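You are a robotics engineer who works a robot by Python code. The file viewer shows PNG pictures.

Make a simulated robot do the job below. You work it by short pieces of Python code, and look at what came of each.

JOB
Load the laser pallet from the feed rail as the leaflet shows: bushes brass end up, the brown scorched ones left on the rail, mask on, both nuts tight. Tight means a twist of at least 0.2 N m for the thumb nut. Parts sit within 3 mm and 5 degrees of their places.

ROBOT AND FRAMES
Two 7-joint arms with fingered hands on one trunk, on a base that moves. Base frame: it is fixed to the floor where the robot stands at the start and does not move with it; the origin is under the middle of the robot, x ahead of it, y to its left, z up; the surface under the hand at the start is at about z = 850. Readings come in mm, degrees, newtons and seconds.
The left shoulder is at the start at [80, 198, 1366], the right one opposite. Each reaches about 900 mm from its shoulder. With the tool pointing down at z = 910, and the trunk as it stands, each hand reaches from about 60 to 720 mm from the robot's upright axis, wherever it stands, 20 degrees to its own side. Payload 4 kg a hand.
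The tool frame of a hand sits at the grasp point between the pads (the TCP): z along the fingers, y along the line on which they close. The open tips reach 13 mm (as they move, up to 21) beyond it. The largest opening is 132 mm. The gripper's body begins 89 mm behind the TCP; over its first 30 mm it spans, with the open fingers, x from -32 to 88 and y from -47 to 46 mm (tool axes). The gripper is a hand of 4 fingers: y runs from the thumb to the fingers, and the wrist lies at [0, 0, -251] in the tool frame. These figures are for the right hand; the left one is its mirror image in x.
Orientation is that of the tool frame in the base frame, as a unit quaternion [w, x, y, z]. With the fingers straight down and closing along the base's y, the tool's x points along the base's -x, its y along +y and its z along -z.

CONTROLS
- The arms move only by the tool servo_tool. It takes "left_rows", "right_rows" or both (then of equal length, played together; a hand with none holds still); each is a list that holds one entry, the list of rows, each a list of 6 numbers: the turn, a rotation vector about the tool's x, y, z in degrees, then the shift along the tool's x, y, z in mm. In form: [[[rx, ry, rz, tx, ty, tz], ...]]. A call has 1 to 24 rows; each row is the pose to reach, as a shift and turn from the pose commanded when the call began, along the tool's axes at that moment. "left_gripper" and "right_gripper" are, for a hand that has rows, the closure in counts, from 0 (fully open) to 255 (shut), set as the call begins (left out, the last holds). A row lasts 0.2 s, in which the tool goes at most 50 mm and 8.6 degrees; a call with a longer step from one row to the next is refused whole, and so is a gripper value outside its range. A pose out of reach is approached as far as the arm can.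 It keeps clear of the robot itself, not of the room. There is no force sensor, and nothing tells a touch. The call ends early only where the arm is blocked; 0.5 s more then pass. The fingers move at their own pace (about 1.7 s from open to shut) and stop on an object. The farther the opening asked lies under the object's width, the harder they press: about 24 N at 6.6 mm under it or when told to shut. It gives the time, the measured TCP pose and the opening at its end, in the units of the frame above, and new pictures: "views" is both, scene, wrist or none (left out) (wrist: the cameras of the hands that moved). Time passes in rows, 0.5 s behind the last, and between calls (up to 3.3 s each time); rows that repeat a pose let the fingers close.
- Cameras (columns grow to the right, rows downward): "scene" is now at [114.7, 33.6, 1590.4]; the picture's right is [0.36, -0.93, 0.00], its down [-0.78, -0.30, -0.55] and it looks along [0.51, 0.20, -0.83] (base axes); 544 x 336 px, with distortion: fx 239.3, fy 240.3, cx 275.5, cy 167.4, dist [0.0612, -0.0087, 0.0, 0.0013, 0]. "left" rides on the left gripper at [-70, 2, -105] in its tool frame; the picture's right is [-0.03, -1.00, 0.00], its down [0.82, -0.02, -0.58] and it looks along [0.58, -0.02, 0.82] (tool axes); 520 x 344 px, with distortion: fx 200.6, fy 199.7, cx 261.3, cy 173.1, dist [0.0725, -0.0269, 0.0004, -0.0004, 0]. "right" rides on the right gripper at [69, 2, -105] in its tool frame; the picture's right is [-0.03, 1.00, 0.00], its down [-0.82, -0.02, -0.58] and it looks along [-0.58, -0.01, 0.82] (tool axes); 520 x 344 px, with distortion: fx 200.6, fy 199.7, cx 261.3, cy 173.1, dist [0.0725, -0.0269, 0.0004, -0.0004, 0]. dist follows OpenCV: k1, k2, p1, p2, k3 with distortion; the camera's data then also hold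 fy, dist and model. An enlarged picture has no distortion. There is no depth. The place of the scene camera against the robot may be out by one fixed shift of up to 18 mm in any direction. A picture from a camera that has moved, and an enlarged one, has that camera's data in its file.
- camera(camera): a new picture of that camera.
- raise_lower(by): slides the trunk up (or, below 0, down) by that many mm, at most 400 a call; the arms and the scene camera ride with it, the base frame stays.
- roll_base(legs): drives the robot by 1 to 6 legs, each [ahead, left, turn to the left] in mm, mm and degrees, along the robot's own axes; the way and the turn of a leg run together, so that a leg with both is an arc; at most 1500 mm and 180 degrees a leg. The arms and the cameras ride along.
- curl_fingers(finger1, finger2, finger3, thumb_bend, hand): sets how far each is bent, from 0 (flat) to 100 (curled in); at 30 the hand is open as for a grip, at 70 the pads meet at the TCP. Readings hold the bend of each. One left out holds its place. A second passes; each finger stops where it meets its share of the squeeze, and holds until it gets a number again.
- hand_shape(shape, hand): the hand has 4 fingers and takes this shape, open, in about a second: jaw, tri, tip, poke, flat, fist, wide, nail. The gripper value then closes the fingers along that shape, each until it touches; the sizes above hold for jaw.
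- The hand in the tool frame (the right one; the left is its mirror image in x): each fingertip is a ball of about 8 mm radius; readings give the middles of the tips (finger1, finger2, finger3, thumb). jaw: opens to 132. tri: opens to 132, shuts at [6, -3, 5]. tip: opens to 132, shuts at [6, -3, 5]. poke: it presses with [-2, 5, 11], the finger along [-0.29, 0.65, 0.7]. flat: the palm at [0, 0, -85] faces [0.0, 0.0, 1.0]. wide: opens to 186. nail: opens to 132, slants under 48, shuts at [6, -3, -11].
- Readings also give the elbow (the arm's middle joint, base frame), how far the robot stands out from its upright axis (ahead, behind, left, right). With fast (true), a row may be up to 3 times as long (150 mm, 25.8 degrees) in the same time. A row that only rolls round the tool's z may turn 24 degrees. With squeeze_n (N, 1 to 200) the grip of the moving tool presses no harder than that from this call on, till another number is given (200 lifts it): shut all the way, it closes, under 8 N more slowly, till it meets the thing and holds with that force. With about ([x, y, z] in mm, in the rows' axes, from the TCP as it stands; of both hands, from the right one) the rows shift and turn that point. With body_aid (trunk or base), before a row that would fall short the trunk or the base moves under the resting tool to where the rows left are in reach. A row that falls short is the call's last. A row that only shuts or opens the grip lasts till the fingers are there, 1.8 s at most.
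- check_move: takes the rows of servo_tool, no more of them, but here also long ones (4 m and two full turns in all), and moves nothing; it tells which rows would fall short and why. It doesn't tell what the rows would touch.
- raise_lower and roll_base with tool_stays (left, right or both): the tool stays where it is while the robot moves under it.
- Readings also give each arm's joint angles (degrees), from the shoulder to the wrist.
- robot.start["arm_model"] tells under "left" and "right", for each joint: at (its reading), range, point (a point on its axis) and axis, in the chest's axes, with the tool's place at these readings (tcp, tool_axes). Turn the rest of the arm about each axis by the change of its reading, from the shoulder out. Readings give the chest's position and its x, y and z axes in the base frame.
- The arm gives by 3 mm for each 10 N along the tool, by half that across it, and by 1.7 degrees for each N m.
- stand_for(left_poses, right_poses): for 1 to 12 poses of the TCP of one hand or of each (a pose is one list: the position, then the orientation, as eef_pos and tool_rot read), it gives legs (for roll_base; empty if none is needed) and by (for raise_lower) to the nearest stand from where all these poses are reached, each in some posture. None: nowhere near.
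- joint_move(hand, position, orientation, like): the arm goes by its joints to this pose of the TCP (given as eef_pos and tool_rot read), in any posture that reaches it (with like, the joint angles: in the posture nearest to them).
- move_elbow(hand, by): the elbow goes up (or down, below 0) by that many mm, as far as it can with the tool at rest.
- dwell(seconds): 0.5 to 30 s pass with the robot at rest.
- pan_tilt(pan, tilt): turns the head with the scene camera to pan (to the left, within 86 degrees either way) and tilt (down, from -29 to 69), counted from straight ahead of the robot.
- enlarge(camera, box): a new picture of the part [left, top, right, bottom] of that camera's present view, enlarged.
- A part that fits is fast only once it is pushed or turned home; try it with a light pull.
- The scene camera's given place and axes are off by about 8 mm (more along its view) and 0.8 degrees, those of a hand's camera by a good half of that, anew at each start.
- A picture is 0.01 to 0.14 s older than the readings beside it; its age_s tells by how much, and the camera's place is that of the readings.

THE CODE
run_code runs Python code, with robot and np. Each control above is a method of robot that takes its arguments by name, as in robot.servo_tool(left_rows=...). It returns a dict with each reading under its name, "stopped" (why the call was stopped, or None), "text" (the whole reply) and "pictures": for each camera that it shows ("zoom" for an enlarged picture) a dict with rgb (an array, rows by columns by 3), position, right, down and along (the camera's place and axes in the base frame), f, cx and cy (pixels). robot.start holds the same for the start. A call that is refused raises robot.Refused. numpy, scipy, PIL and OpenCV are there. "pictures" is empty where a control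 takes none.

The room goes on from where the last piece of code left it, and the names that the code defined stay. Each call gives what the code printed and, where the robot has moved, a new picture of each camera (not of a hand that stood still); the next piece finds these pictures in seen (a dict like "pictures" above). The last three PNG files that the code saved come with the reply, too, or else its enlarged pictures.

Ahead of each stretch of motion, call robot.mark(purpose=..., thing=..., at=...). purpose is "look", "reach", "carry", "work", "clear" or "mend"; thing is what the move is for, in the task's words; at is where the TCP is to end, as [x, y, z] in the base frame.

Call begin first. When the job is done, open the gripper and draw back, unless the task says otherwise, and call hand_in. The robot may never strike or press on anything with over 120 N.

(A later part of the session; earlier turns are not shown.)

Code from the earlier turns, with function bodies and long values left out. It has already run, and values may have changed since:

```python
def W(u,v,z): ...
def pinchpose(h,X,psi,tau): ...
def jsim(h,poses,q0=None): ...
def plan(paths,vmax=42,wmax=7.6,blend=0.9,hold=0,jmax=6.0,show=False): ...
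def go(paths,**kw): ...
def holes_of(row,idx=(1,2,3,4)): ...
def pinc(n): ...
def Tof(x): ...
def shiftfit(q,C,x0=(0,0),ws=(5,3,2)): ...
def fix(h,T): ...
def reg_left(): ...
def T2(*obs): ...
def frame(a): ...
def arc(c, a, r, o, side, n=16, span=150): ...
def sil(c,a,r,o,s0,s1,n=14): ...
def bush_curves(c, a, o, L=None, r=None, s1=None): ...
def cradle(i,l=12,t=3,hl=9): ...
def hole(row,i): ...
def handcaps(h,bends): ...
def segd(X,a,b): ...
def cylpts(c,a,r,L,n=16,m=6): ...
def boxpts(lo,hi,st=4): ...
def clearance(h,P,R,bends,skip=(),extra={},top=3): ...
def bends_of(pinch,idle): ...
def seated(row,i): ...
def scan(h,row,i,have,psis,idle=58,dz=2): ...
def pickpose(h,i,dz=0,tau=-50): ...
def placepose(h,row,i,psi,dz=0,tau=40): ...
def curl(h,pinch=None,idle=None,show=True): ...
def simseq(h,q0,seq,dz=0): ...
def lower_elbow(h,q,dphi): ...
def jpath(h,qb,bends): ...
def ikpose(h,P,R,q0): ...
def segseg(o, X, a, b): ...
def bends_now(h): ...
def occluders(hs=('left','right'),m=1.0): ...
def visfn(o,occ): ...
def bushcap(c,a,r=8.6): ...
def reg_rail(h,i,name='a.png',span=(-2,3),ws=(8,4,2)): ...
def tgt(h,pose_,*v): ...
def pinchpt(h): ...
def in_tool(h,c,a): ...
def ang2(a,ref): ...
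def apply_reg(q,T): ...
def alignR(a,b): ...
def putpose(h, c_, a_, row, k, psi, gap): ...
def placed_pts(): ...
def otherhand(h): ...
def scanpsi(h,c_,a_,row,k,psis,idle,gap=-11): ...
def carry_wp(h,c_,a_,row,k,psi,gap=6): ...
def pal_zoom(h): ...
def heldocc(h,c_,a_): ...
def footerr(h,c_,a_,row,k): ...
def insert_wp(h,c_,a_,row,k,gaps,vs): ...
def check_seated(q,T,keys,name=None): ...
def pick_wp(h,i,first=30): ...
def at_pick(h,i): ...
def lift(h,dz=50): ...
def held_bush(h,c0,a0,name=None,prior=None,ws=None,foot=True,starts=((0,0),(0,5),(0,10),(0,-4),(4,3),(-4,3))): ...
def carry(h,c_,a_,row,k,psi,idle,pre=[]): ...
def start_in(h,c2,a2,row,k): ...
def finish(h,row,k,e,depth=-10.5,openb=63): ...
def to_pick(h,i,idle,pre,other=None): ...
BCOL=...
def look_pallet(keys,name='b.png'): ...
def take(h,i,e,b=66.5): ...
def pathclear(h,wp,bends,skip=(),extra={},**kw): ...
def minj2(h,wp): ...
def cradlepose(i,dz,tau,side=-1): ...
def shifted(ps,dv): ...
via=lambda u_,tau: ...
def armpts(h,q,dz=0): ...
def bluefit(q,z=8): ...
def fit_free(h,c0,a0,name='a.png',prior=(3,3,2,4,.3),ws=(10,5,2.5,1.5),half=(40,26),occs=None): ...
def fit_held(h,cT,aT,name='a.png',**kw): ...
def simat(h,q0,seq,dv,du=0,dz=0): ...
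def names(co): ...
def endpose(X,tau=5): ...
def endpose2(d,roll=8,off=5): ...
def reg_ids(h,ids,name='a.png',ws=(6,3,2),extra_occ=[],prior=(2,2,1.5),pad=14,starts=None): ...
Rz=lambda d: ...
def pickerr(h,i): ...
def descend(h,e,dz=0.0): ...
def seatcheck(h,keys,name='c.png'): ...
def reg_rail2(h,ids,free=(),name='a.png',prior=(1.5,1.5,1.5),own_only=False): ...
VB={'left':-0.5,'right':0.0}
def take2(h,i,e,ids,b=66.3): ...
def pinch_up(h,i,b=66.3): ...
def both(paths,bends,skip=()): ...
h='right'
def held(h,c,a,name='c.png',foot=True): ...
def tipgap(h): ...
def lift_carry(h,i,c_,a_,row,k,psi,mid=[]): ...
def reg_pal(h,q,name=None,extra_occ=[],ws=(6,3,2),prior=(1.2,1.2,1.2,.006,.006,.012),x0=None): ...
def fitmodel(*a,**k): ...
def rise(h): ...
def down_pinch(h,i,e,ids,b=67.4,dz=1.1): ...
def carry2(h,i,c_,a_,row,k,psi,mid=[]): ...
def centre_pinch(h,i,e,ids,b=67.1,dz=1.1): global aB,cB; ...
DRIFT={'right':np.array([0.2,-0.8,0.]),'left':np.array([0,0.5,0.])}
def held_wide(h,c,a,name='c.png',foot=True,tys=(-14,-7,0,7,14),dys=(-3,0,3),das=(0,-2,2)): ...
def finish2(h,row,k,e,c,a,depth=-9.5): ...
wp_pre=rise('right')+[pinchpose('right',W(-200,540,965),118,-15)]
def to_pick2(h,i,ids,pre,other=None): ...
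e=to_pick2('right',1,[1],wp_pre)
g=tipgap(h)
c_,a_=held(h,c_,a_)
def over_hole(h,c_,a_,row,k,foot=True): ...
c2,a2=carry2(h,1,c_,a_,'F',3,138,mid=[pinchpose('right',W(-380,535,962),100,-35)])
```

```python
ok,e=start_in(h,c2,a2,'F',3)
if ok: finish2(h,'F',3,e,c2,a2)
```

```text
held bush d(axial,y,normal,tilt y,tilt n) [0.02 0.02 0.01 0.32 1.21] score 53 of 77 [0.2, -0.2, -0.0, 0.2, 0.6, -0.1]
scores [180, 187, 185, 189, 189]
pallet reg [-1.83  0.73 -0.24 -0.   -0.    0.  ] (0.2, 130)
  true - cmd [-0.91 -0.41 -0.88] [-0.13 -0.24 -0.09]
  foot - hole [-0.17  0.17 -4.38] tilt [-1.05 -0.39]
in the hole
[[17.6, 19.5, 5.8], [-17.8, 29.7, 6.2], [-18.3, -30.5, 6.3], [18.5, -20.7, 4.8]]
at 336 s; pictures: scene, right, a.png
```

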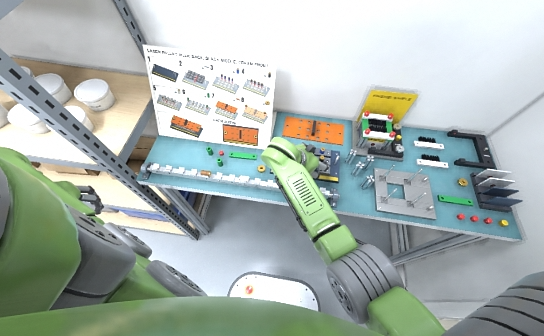

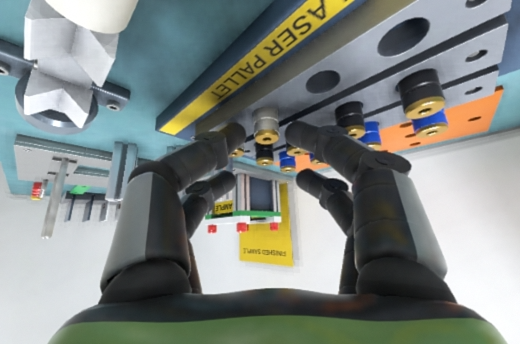

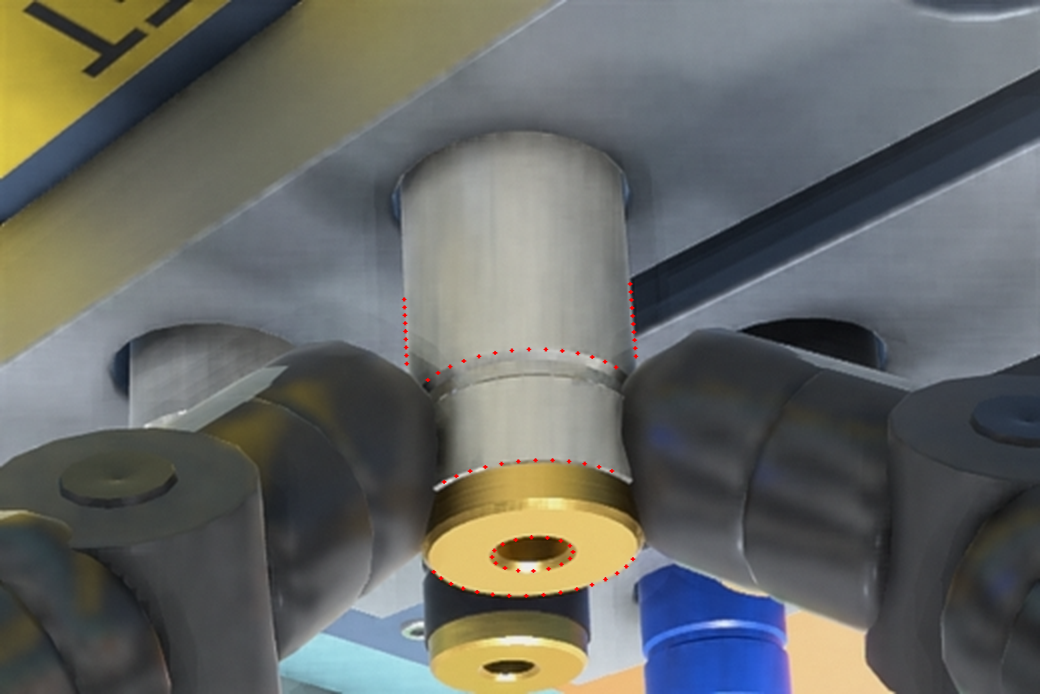

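```python
seatcheck('right',[('F',3)],name=None)
wr=rise('right')+[pinchpose('right',W(130,580,1000),135,15),pinchpose('right',W(330,565,1010),135,0)]
wl=[pinchpose('left',W(-565,365,950),-110,0),pinchpose('left',W(-440,500,990),-100,-10),pinchpose('left',W(-290,510,975),-92,-45),tgt('left',pickpose('left',8,48)),tgt('left',pickpose('left',8,30),13),tgt('left',pickpose('left',8,14),8)]
both({'left':wl,'right':wr},{'left':bends_now('left'),'right':bends_now('right')})
```

```text
scores [181, 181, 180, 181, 181]
pallet reg [-0.16  1.3   0.56  0.   -0.    0.  ] (0.2, 127)
  top of ('F', 3) off by [-0.3  0.   0. ] (0.3, 46)
left rows 20 ik err 0.2 qend [  26  -23   85   12   86 -123   14] min [  26  -28   68    7   43 -138  -53] max [  66  -12   93   49   89 -123   23]
right rows 20 ik err 0.2 qend [  27    7   74   23   48 -132  -24] min [ -36  -28   68   23   -8 -132  -24] max [ 27   7  87  50  48 -98  21]
left minj2 -28.0 ((2.8, 'post', 'wrist'), 4)
right minj2 -27.0 ((4.0, 'F3', 'distal'), 1)
arm distance [315 313 316 319 325 331 345 360 370 375 378 378 376 369 359 357 364 373 383 384]
at 336 s; pictures: 1062_zoom.png
```

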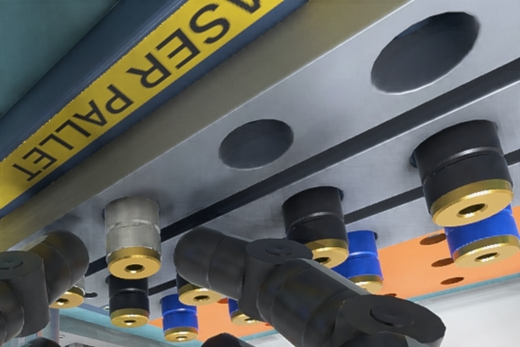

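```python
wl=[pinchpose('left',W(-545,345,935),-110,8),pinchpose('left',W(-430,490,990),-100,-5),pinchpose('left',W(-290,510,975),-92,-45),tgt('left',pickpose('left',8,48)),tgt('left',pickpose('left',8,30),13),tgt('left',pickpose('left',8,14),8)]
both({'left':wl,'right':wr},{'left':bends_now('left'),'right':bends_now('right')})
pl=plan({'left':wl,'right':wr})['left'];cp=min(c for P,R in pl for c in clearance('left',P,R,bends_now('left'),top=30) if c[1]=='post');print(cp)
assert cp[0]>25 and jsim('left',pl)[0][:,1].min()>-38
robot.mark(purpose='reach',thing='cream bush',at=pickpose('left',8)[0].tolist())
go({'left':wl,'right':wr})
h='left';reg_rail2(h,[5,8]);e=pickerr(h,8)
```

```text
left rows 23 ik err 0.2 qend [  26  -23   84   15   87 -124   15] min [  26  -42   68    9   39 -138  -53] max [  66  -14   95   66   90 -121   24]
right rows 23 ik err 0.2 qend [  27    7   74   23   48 -132  -24] min [ -36  -28   68   23   -8 -132  -24] max [ 27   7  87  50  48 -98  21]
left minj2 -42.0 ((8.0, 'b8', 'distal'), 22)
right minj2 -27.0 ((3.4, 'F3', 'distal'), 1)
arm distance [315 309 308 311 317 325 327 331 344 358 366 369 372 374 374 373 368 360 358 364 374 383 384]
(40.1, 'post', 'PIP')
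Traceback (most recent call last):
  File "code192", line 4, in <module>
    assert cp[0]>25 and jsim('left',pl)[0][:,1].min()>-38
           ^^^^^^^^^^^^^^^^^^^^^^^^^^^^^^^^^^^^^^^^^^^^^^
AssertionError
at 336 s; pictures: none, as the robot has not moved
```

```python
import io,contextlib
res=[]
for X in[(-560,355,930),(-555,365,935),(-550,370,940),(-560,345,915)]:
  for psi,tau in[(-110,0),(-110,4),(-130,0),(-150,-4),(-90,3)]:
    w=[pinchpose('left',W(*X),psi,tau),pinchpose('left',W(-440,490,975),(psi-92)/2,-3)]+wl[2:]
    with contextlib.redirect_stdout(io.StringIO()): pl=plan({'left':w},jmax=3)['left']
    cl=[c for P,R in pl[:-8] for c in clearance('left',P,R,bends_now('left'),top=30) if c[1]!='table']
    res.append((min(c for c in cl if c[1]=='post')[0],min(c for c in cl if c[1]!='post')[0],round(jsim('left',pl)[0][:,1].min()),X,psi,tau))
for r_ in sorted(res,reverse=True): print(r_)
```

```text
(28.8, 36.3, -35, (-560, 345, 915), -110, 4)
(23.8, 36.4, -32, (-560, 345, 915), -110, 0)
(22.6, 36.3, -30, (-560, 345, 915), -130, 0)
(22.2, 36.2, -34, (-560, 355, 930), -110, 4)
(19.8, 36.2, -34, (-550, 370, 940), -110, 4)
(19.5, 36.6, -35, (-560, 345, 915), -90, 3)
(19.4, 36.3, -33, (-555, 365, 935), -110, 4)
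(19.1, 36.4, -31, (-560, 355, 930), -110, 0)
(18.5, 36.0, -29, (-560, 355, 930), -130, 0)
(17.4, 36.0, -29, (-550, 370, 940), -130, 0)
(16.9, 36.0, -29, (-555, 365, 935), -130, 0)
(16.4, 36.5, -30, (-550, 370, 940), -110, 0)
(16.4, 36.5, -30, (-555, 365, 935), -110, 0)
(14.0, 36.6, -34, (-560, 355, 930), -90, 3)
(11.6, 36.6, -34, (-555, 365, 935), -90, 3)
(11.3, 36.6, -34, (-550, 370, 940), -90, 3)
(9.9, 35.9, -26, (-560, 345, 915), -150, -4)
(4.9, 36.1, -25, (-560, 355, 930), -150, -4)
(2.4, 36.1, -25, (-555, 365, 935), -150, -4)
(2.3, 36.1, -25, (-550, 370, 940), -150, -4)
at 336 s; pictures: none, as the robot has not moved
```

```python
wl=[pinchpose('left',W(-560,345,915),-110,4),pinchpose('left',W(-440,490,975),-101,-3)]+wl[2:]
robot.mark(purpose='reach',thing='cream bush',at=pickpose('left',8)[0].tolist())
go({'left':wl,'right':wr})
h='left';reg_rail2(h,[8,11]);e=pickerr(h,8)
```

```text
t=341.2 stopped=None
 left uv=[-257.7  481.8  902.3] gap=24.5 q=[26, -23, 80, 22, 89, -127, 18]
 right uv=[ 341.9  576.4 1015.7] gap=24.2 q=[27, 6, 75, 24, 48, -132, -24]
   err left [ 0.84  1.3  -1.35] [-0.07  0.04 -0.14] rows 21
   err right [-0.85 -1.35  0.74] [-0.02 -0.29 -0.19] rows 21
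rail reg [-0.04  0.65 -0.82] (0.22, 97) [135. 132. 134. 133.  55. 133.]
  true - cmd [ 0.88  0.65 -0.53] [-0.07  0.04 -0.14]
pinch - wanted [ 0.9  0.6 13.5]
at 341 s; pictures: scene, right, left, a.png
```

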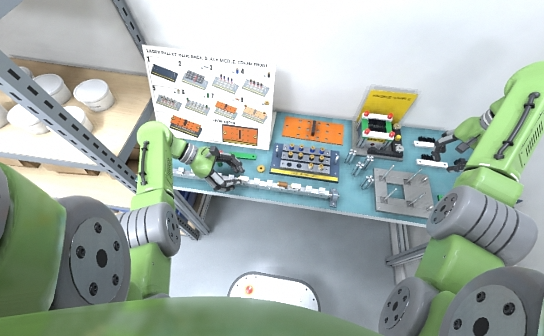

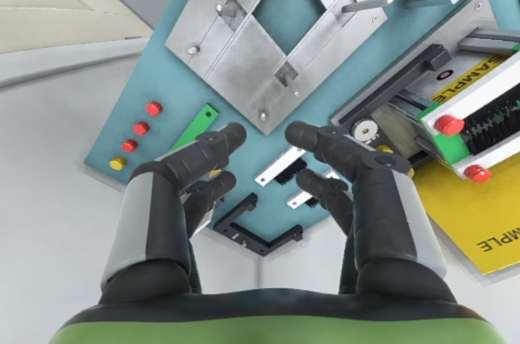

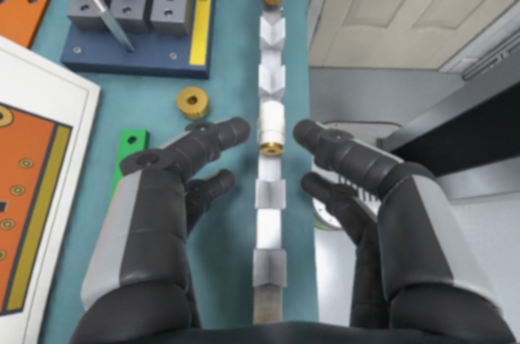

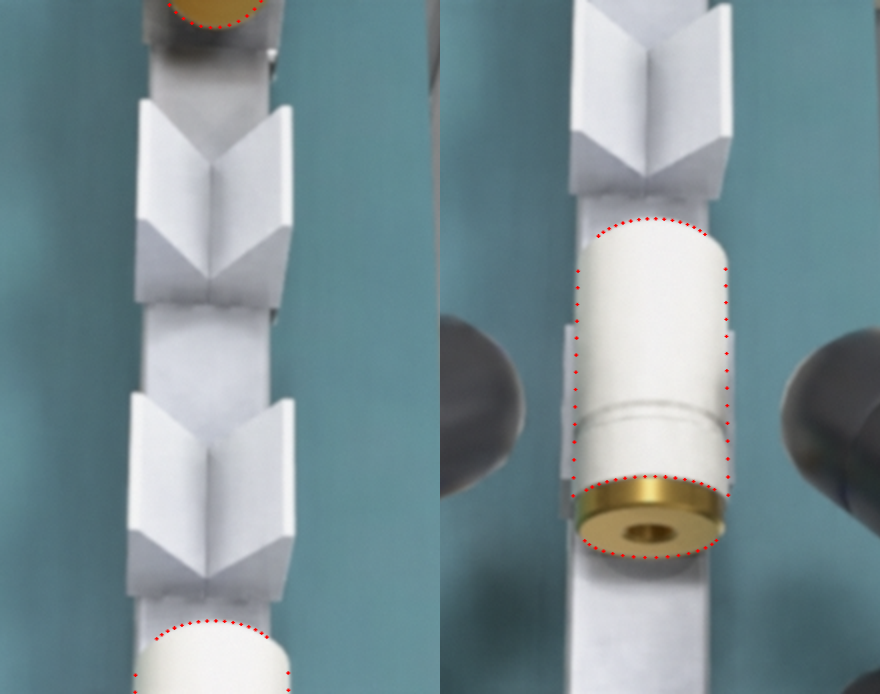

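```python
VB['left']=-0.2;DRIFT['left']=np.array([0,0.3,0.3])
c_,a_=down_pinch(h,8,e+DRIFT[h],[8,11],b=67.1,dz=1.0)
```

```text
rail reg [-1.14 -0.36 -1.13] (0.32, 84) [ 58. 105.  41. 104.  44. 102.]
  true - cmd [ 0.67  1.23 -0.55] [-0.05  0.01 -0.13]
pinch - wanted [-0.2  0.1  0.3]
curl left None [66.0, 57.0, 57.0, 66.0] [[-18.1, 14.0, 5.6], [18.1, 29.0, 5.5], [18.4, -30.0, 5.6], [-18.7, -12.4, 4.3]]
gap 11.4
held bush d(axial,y,normal,tilt y,tilt n) [ 0.44  1.19  0.01  3.59 -0.18] score 86 of 108 [-0.2, -0.0, -0.0, -0.1, 0.5, 0.1, -0.1]
held bush d(axial,y,normal,tilt y,tilt n) [ 0.01  0.02 -0.02  0.08  0.02] score 88 of 110 [-0.0, -0.1, -0.0, -0.1, 0.6, 0.1, -0.0]
in tool [-24.3   0.5  13. ] [ 36.7   3.5 -43.9]
at 344 s; pictures: scene, left, d.png, c.png
```

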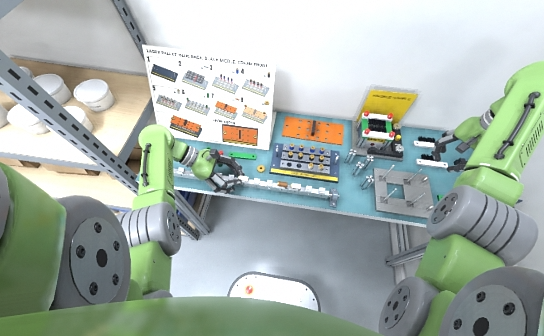

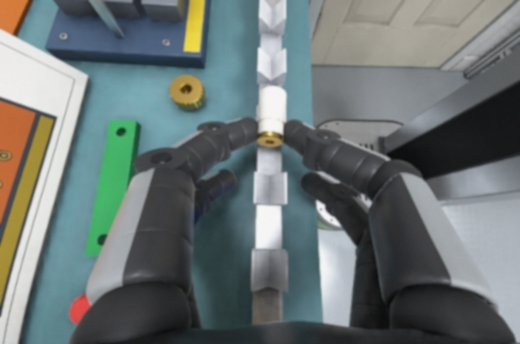

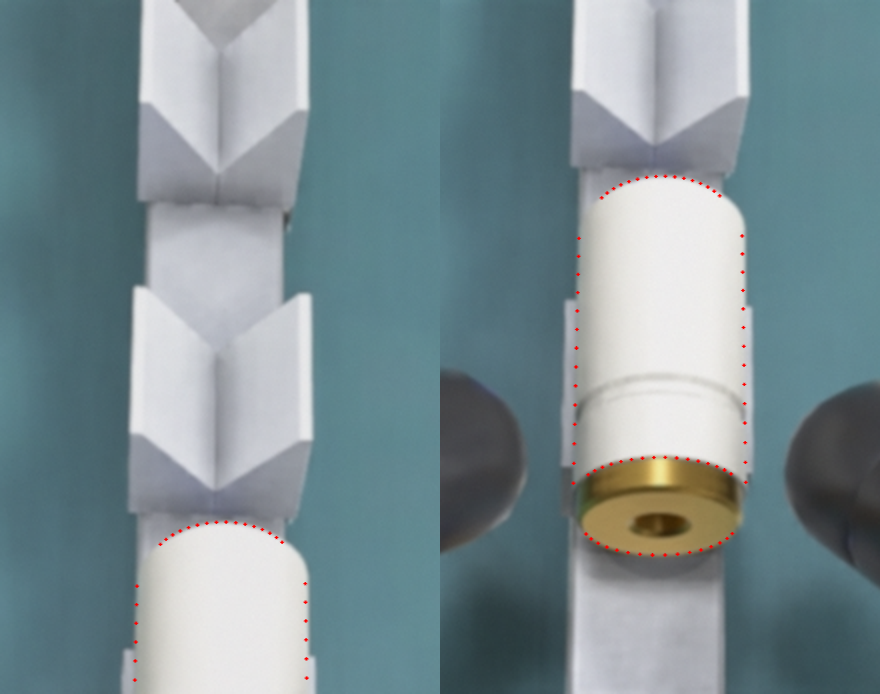

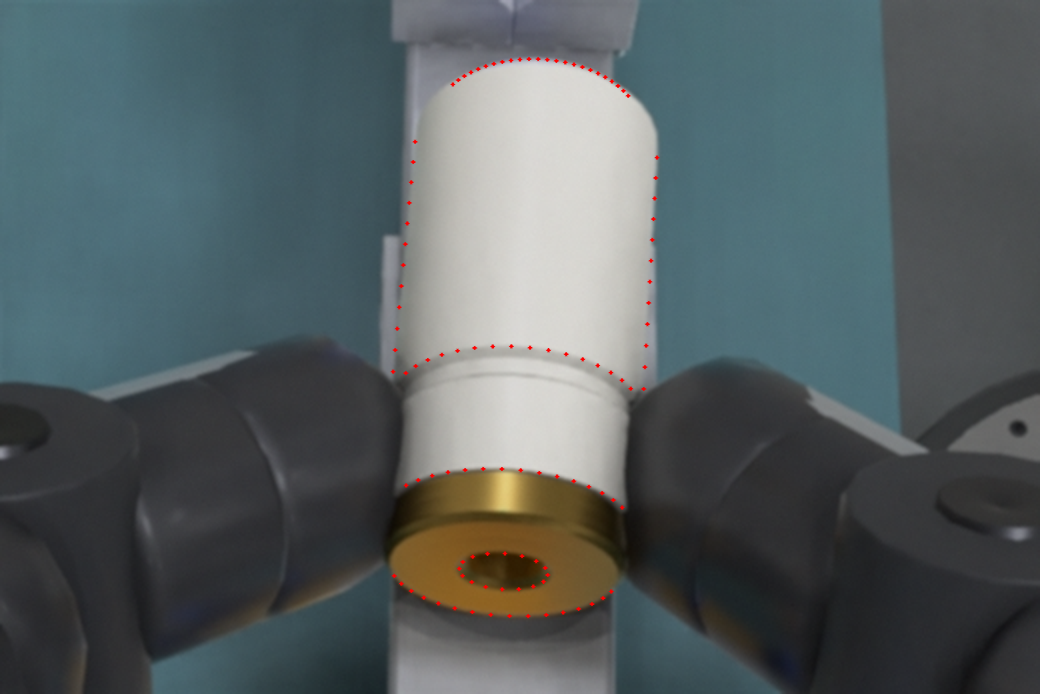

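```python
g=tipgap(h);c_,a_=held(h,c_,a_)
assert g<12.6 and held_bush.score>50
scanpsi(h,c_,a_,'F',1,[-165,-155,-145],58,gap=-9)
c2,a2=carry2(h,8,c_,a_,'F',1,-152,mid=[pinchpose('left',W(-190,545,962),-112,-12)])
```

```text
tip gap 10.6
held bush d(axial,y,normal,tilt y,tilt n) [ 0.   -0.01 -0.01 -0.    0.01] score 88 of 111 [-0.3, 0.1, -0.0, -0.1, 0.6, 0.1, -0.0]
held bush d(axial,y,normal,tilt y,tilt n) [ 0.01  0.02 -0.01 -0.02 -0.03] score 88 of 111 [0.3, -0.0, -0.0, -0.1, 0.6, 0.1, -0.0]
in tool [-24.3   0.5  12.9] [ 36.6   3.5 -43.9]
-165 [(7.9, 'strips', 'distal'), (9.1, 'stL', 'distal'), (16.9, 'M2', 'distal')]
-155 [(7.6, 'strips', 'distal'), (13.7, 'stL', 'distal'), (15.7, 'M1', 'distal')]
-145 [(7.7, 'strips', 'distal'), (12.1, 'M2', 'DIP'), (12.9, 'M1', 'distal')]
minj2 -27.078616809573106
left rows 27 ik err 0.2 qend [-39 -22  64  54  -8 -93   8] min [ -39  -27   64   21   -8 -131    8] max [ 27 -15  89  56  93 -93  29]
((9.8, 'rail', 'distal'), 2)
t=350.1 stopped=None
 left uv=[-99.3 577.  924.5] gap=10.6 q=[-39, -23, 66, 53, -8, -92, 9]
   err left [ 1.64 -1.93  0.57] [-0.01 -0.22  0.22] rows 27
held bush d(axial,y,normal,tilt y,tilt n) [-0.1   0.17 -0.11 -0.08  0.67] score 77 of 108 [0.4, -0.4, -0.2, -1.2, 0.4, 0.3, -0.1]
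held bush d(axial,y,normal,tilt y,tilt n) [0.02 0.08 0.1  0.27 0.5 ] score 76 of 108 [0.3, -0.2, -0.3, -0.6, 0.9, 0.4, -0.2]
in tool [-24.5   0.7  12.9] [ 37.5   3.7 -43.1]
scores [170, 163, 163, 163, 163]
pallet reg [ 1.71 -1.03  0.55 -0.    0.   -0.  ] (0.21, 117)
  true - cmd [-0.07 -0.89  0.02] [-0.01 -0.22  0.22]
  foot - hole [ 0.52 -1.28  5.98] tilt [-0.6   1.13]
at 350 s; pictures: scene, left, c.png, a.png, b.png
```

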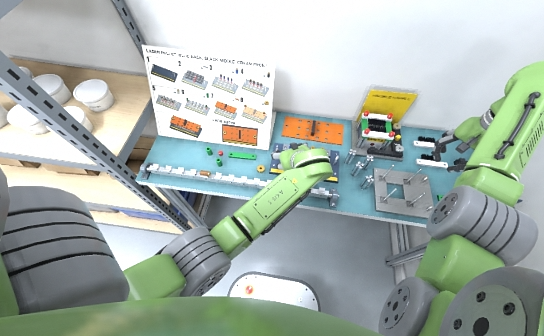

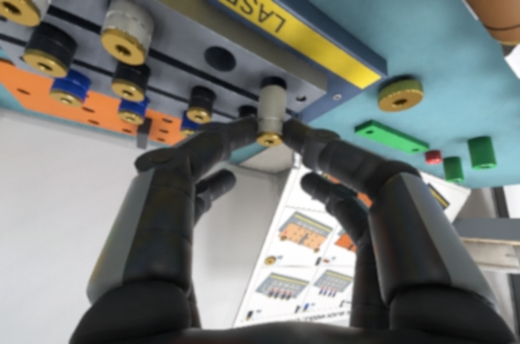

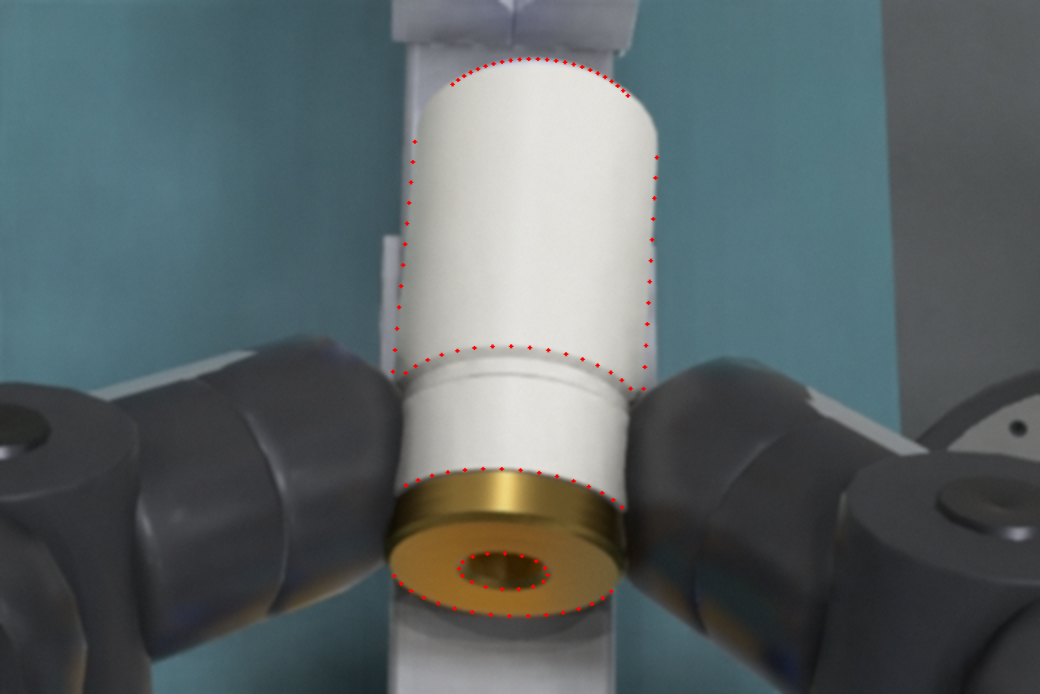

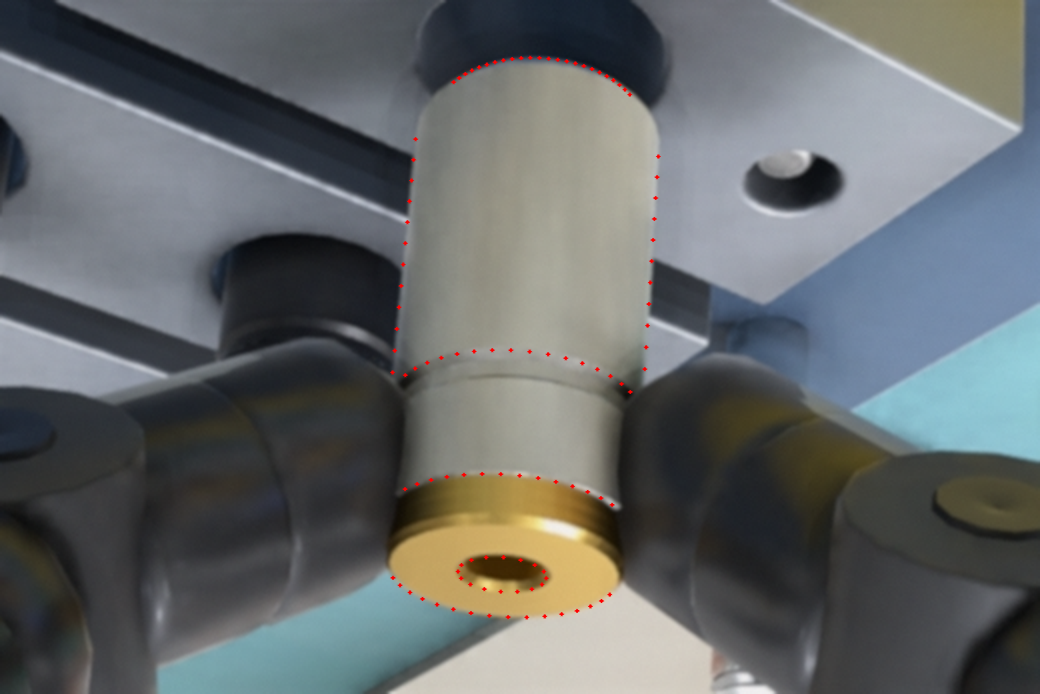

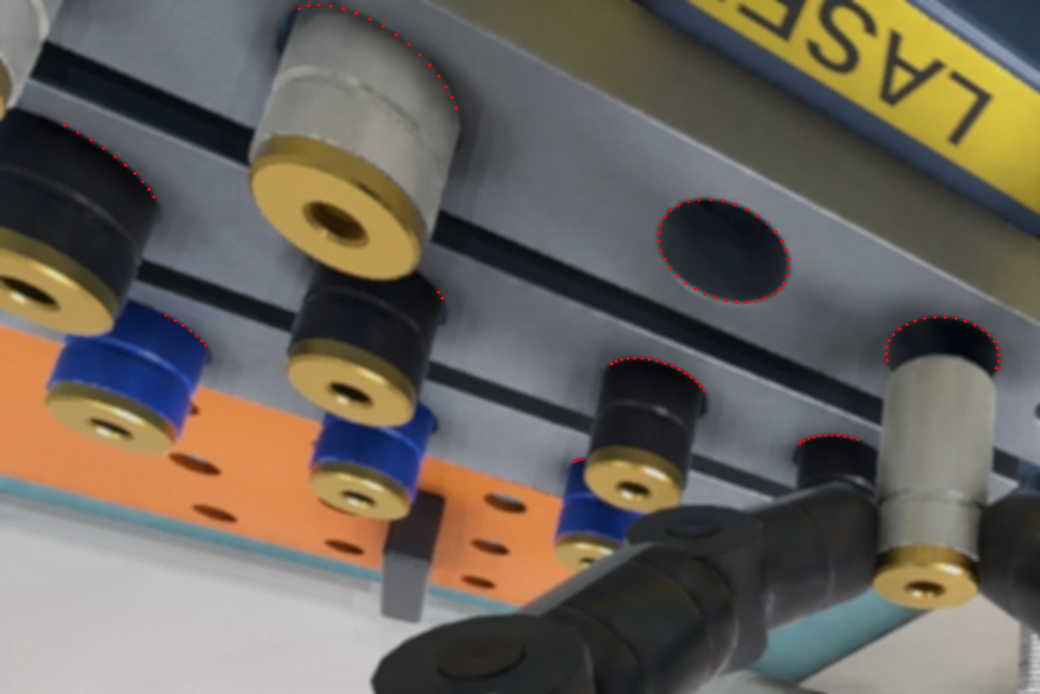

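```python
ok,e=start_in(h,c2,a2,'F',1)
if ok: finish2(h,'F',1,e,c2,a2)
```

```text
held bush d(axial,y,normal,tilt y,tilt n) [-0.03 -0.07  0.   -0.12  0.39] score 46 of 81 [0.3, -0.1, 0.0, -0.2, 1.2, 0.3]
scores [120, 117, 118, 117, 117]
pallet reg [ 0.17  0.57  0.23 -0.    0.   -0.  ] (0.27, 89)
  true - cmd [-0.28 -0.72 -0.07] [-0.03 -0.15 -0.24]
  foot - hole [-0.27 -0.05 -5.12] tilt [-0.21  0.3 ]
in the hole
[[-17.2, 21.9, 5.1], [18.1, 29.0, 5.5], [18.4, -30.0, 5.6], [-18.4, -18.6, 5.0]]
at 353 s; pictures: scene, left, a.png
```

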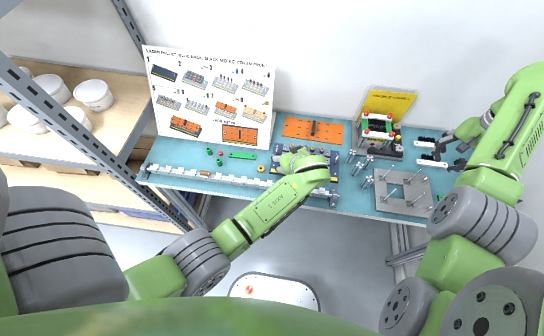

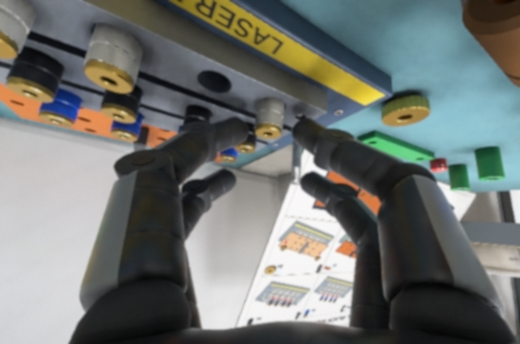

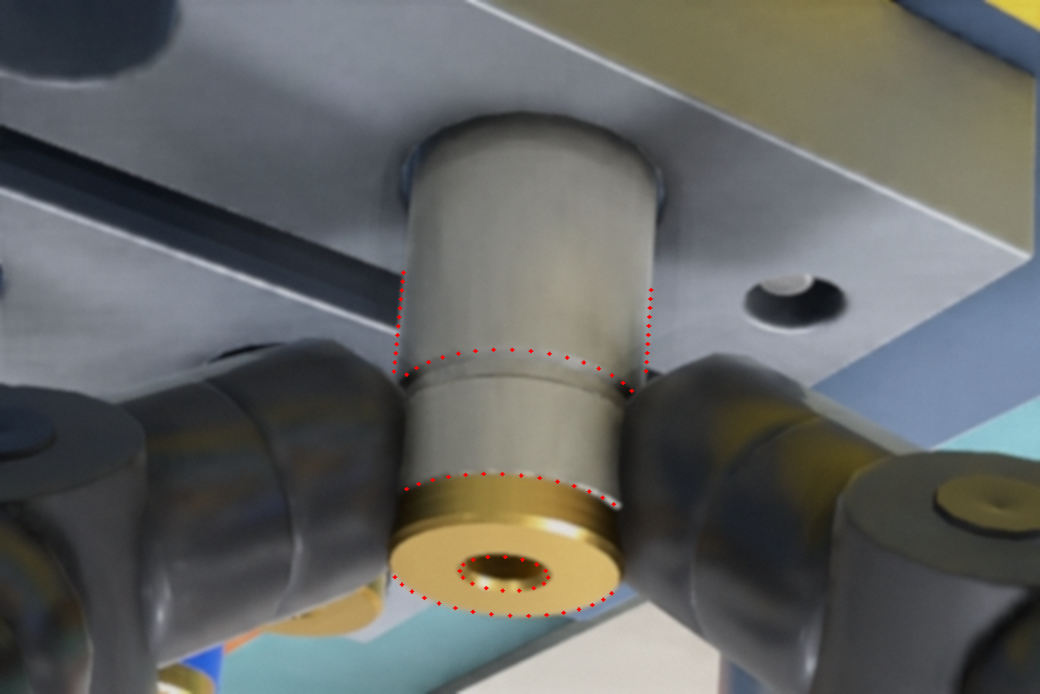

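```python
seatcheck('left',[('F',1)],name=None)
e=to_pick2('left',12,[11,12],rise('left')+[pinchpose('left',W(-85,555,962),-118,-5)])
```

```text
scores [136, 130, 137, 137, 137]
pallet reg [ 1.61  0.79  0.84 -0.    0.   -0.  ] (0.31, 108)
  top of ('F', 1) off by [0.8 0.  0.4] (0.3, 41)
left rows 25 ik err 0.2 qend [   1  -35   80   36   82 -102   25] min [ -40  -38   63   26  -12 -124    9] max [  1  -6  87  55  83 -89  37]
[(3.5, 'F1', 'distal'), (5.2, 'F1', 'distal'), (12.4, 'F1', 'distal')] (7.3, 'b12', 'distal') -37.82312358315851
t=359.2 stopped=None
 left uv=[-89.9 482.1 904.1] gap=26.1 q=[1, -35, 81, 35, 82, -101, 24]
   err left [-1.11  0.43  0.46] [ 0.25 -0.3   0.1 ] rows 25
rail reg [-0.25  0.33  0.33] (0.24, 189) [255. 255. 255. 255. 255. 117.]
  true - cmd [-0.86  0.1   0.12] [ 0.25 -0.3   0.1 ]
pinch - wanted [-0.9  0.1 14.2]
at 359 s; pictures: scene, left, a.png
```

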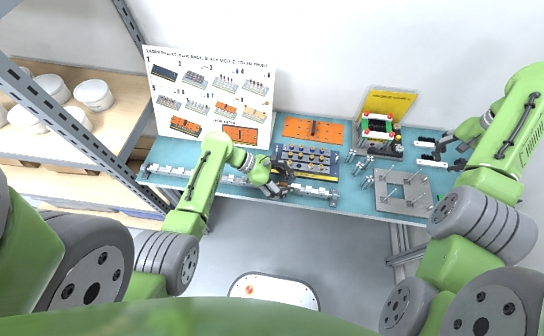

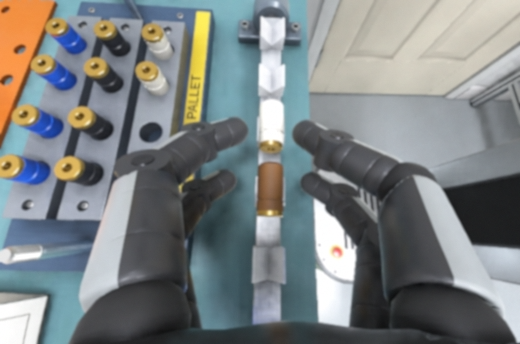

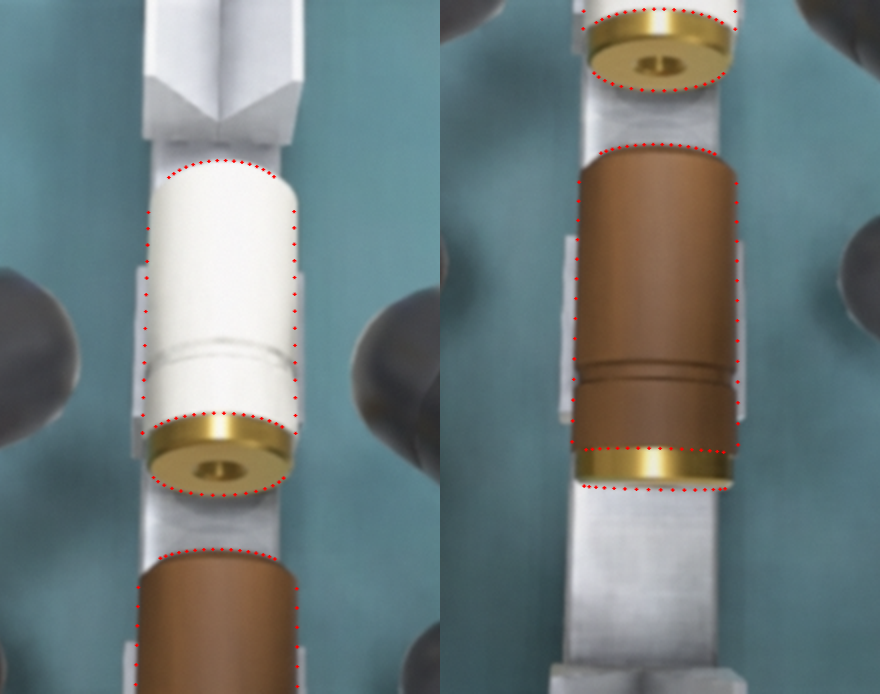

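```python
curl(h,63)
c_,a_=down_pinch(h,12,e+np.array([0,0.3,0]),[11,12],b=67.1,dz=1.0)
```

```text
curl left None [63.0, 57.0, 57.0, 63.0] [[-17.9, 20.5, 5.1], [18.1, 29.0, 5.5], [18.4, -30.0, 5.6], [-17.9, -20.0, 4.5]]
rail reg [-0.09 -0.96 -0.14] (0.24, 162) [219. 219.  94. 219. 219. 154.]
  true - cmd [-0.78  0.29  0.37] [ 0.17 -0.25  0.05]
pinch - wanted [ 0.1 -0.3  0.8]
curl left None [66.0, 57.0, 57.0, 67.0] [[-17.2, 13.8, 5.8], [18.1, 29.0, 5.5], [18.4, -30.0, 5.6], [-19.3, -13.1, 4.9]]
gap 11.7
held bush d(axial,y,normal,tilt y,tilt n) [-0.55  0.28  0.47  1.71  0.04] score 91 of 110 [-0.1, 0.0, -0.2, -0.1, 0.6, 0.0, -0.1]
held bush d(axial,y,normal,tilt y,tilt n) [-0.03  0.02  0.04  0.06  0.05] score 93 of 110 [0.0, -0.1, -0.1, -0.1, 0.6, 0.0, -0.1]
in tool [-23.9   0.3  14.2] [ 36.7   1.8 -44. ]
at 362 s; pictures: scene, left, d.png, c.png
```

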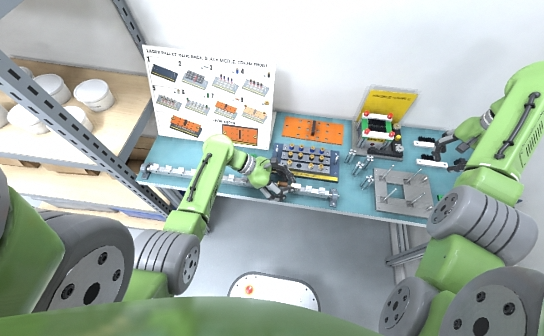

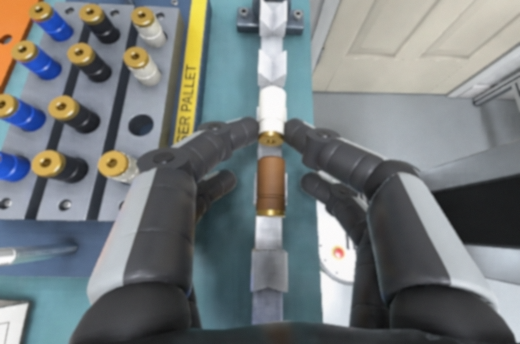

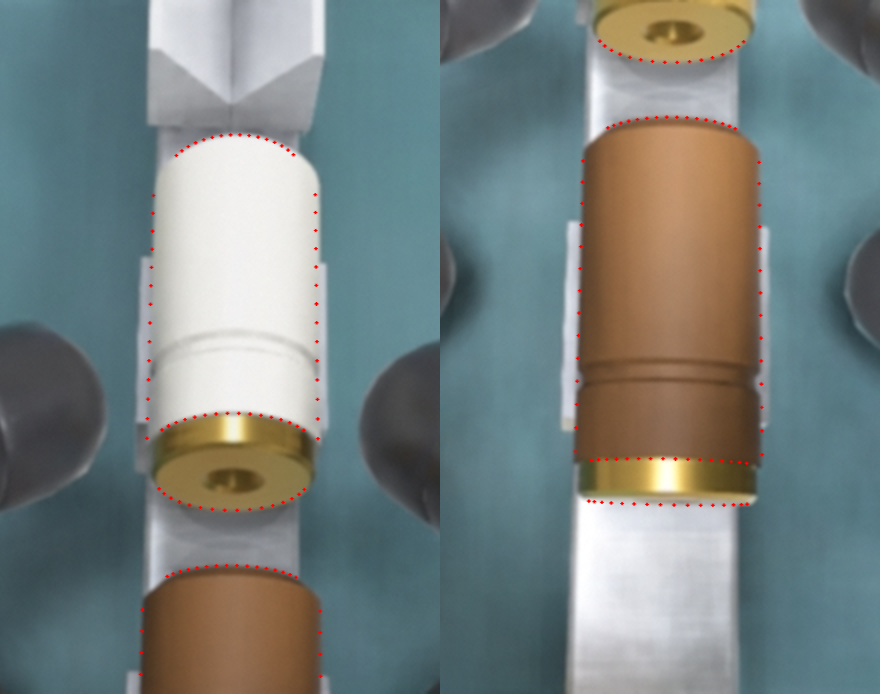

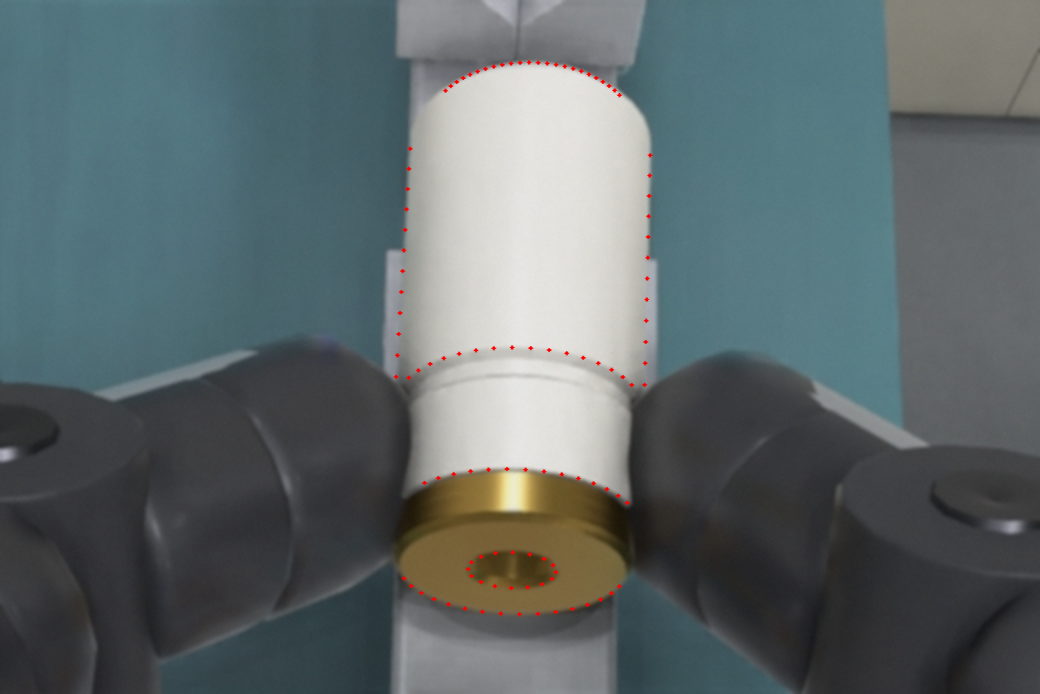

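```python
g=tipgap(h);c_,a_=held(h,c_,a_)
scanpsi(h,c_,a_,'F',2,[-142,-138,-134,-130,-126,-120],58,gap=-8)
```

```text
tip gap 10.9
held bush d(axial,y,normal,tilt y,tilt n) [-0.02 -0.    0.03  0.    0.02] score 92 of 110 [0.0, -0.0, -0.1, -0.1, 0.7, 0.0, -0.0]
held bush d(axial,y,normal,tilt y,tilt n) [-0.01 -0.    0.02 -0.01  0.02] score 93 of 109 [0.1, -0.1, -0.1, -0.1, 0.6, 0.0, -0.1]
in tool [-23.9   0.3  14.3] [ 36.7   1.8 -44. ]
-142 [(4.9, 'F3', 'distal'), (7.3, 'F1', 'distal'), (10.0, 'strips', 'distal')]
-138 [(5.7, 'F3', 'DIP'), (8.6, 'F1', 'distal'), (10.0, 'strips', 'distal')]
-134 [(6.8, 'F3', 'DIP'), (9.1, 'M3', 'DIP'), (10.0, 'F1', 'distal')]
-130 [(8.2, 'F3', 'DIP'), (8.2, 'M3', 'DIP'), (9.3, 'M2', 'distal')]
-126 [(7.4, 'M3', 'DIP'), (8.1, 'M2', 'distal'), (9.8, 'F3', 'DIP')]
-120 [(6.4, 'M2', 'distal'), (6.8, 'M3', 'DIP'), (10.4, 'strips', 'distal')]
at 362 s; pictures: scene, c.png
```

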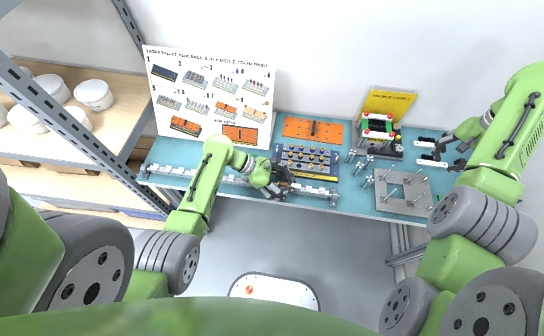

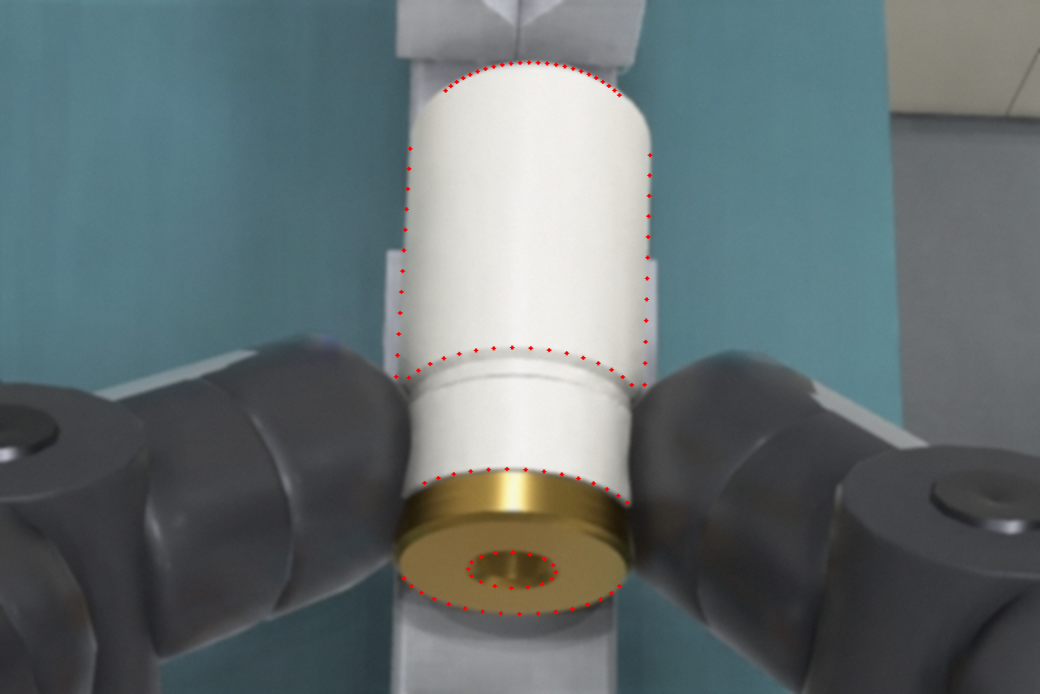

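```python
c2,a2=carry2(h,12,c_,a_,'F',2,-130,mid=[pinchpose('left',W(-65,540,962),-106,-12)])
```

```text
minj2 -38.241258330177224
left rows 25 ik err 0.2 qend [ -45    0   61   27   -4 -110   41] min [ -45  -38   61   24   -4 -120   22] max [   0    0   89   37   83 -100   45]
((9.4, 'b11', 'distal'), 0)
t=368.1 stopped=None
 left uv=[-67.4 577.5 925.6] gap=11.5 q=[-45, 0, 61, 29, -4, -111, 42]
   err left [0.74 1.58 0.86] [ 0.16 -0.18  0.17] rows 25
held bush d(axial,y,normal,tilt y,tilt n) [ 0.55  0.83 -0.02  2.5  -1.01] score 88 of 112 [0.2, -0.2, -0.1, 0.4, 0.3, -0.3, -0.1]
held bush d(axial,y,normal,tilt y,tilt n) [ 0.01  0.06 -0.01  0.25 -0.01] score 87 of 111 [-0.0, -0.1, -0.1, 0.4, 0.6, -0.2, -0.0]
in tool [-23.4   0.7  13.9] [ 35.8   4.5 -44.5]
scores [159, 169, 163, 169, 169]
pallet reg [ 1.09  1.48  1.08 -0.    0.   -0.  ] (0.24, 126)
  true - cmd [-0.35  0.1  -0.22] [ 0.16 -0.18  0.17]
  foot - hole [-0.77  0.25  6.4 ] tilt [2.36 1.29]
at 368 s; pictures: scene, left, a.png, b.png
```

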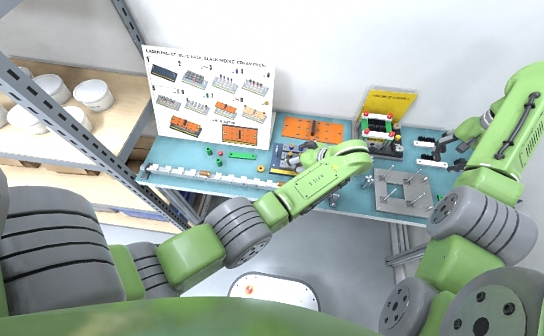

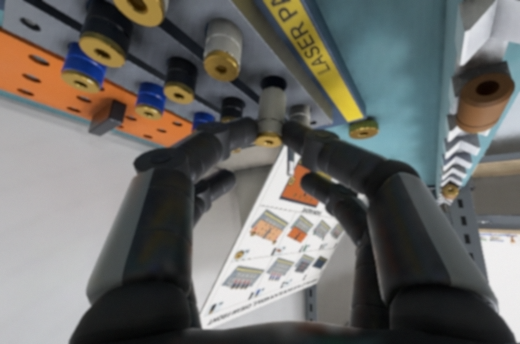

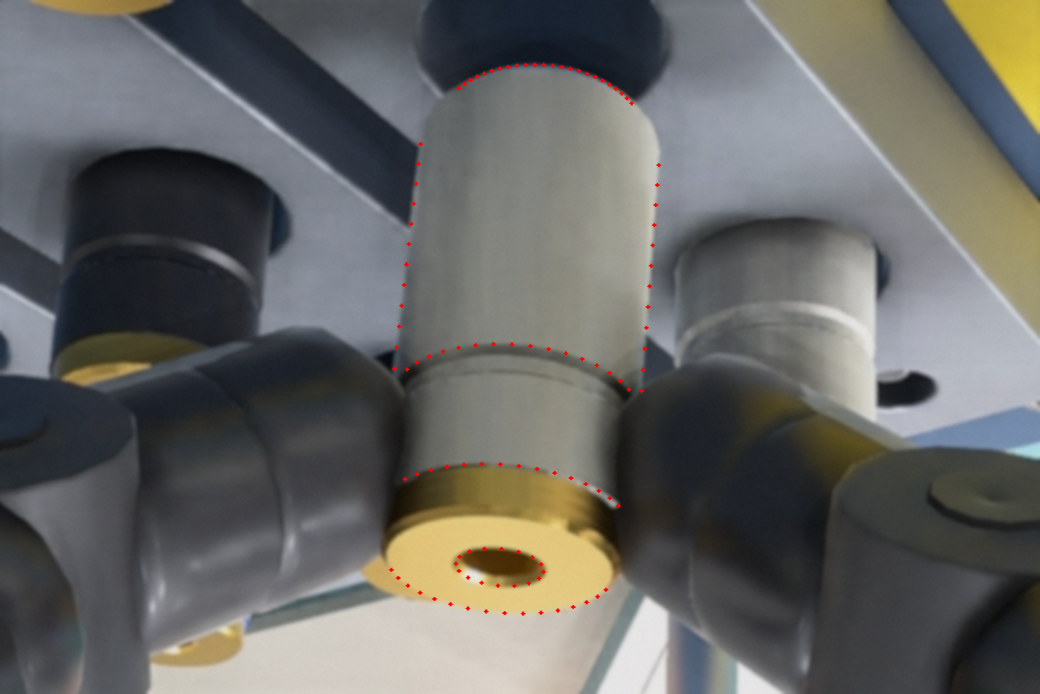

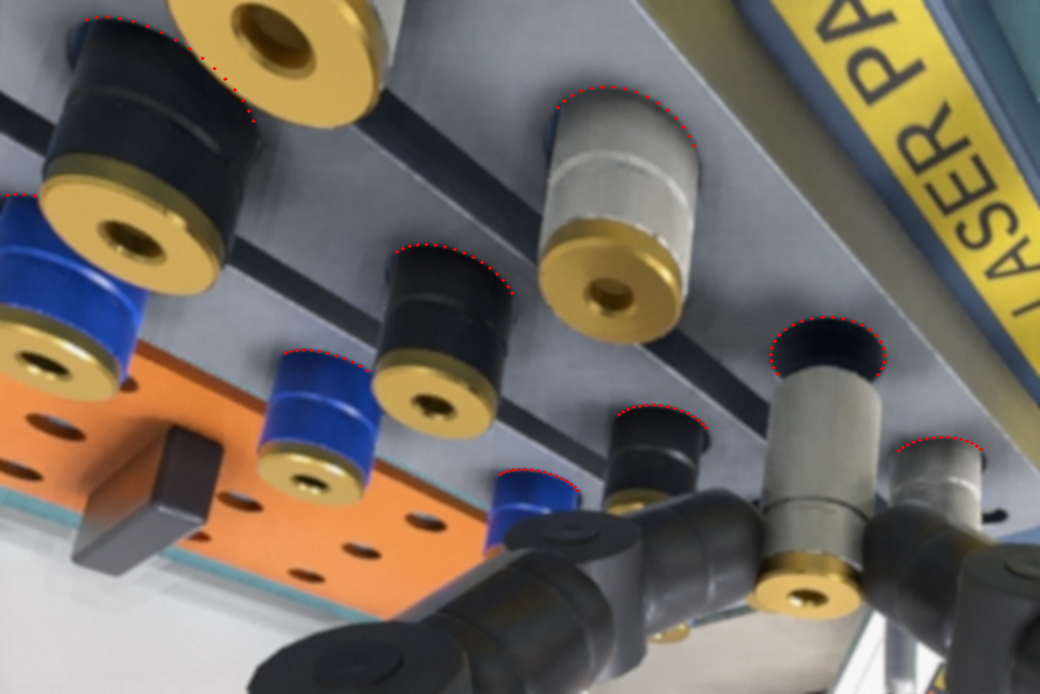

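```python
ok,e=start_in(h,c2,a2,'F',2)
if ok: finish2(h,'F',2,e,c2,a2,depth=-9)
```

```text
held bush d(axial,y,normal,tilt y,tilt n) [ 0.09  0.09 -0.06 -0.05 -0.37] score 61 of 87 [0.4, -0.6, 0.1, 0.1, 0.6, -0.0]
scores [83, 86, 86, 86, 86]
pallet reg [ 1.07 -0.53  1.64  0.    0.    0.  ] (0.2, 60)
  true - cmd [-0.86  0.49 -0.83] [-0.04 -0.16  0.19]
  foot - hole [-0.54  0.4  -5.5 ] tilt [ 0.28 -0.07]
in the hole
[[-17.6, 21.4, 6.5], [18.1, 29.0, 5.5], [18.4, -30.0, 5.6], [-18.2, -19.8, 5.3]]
at 371 s; pictures: scene, left, a.png
```

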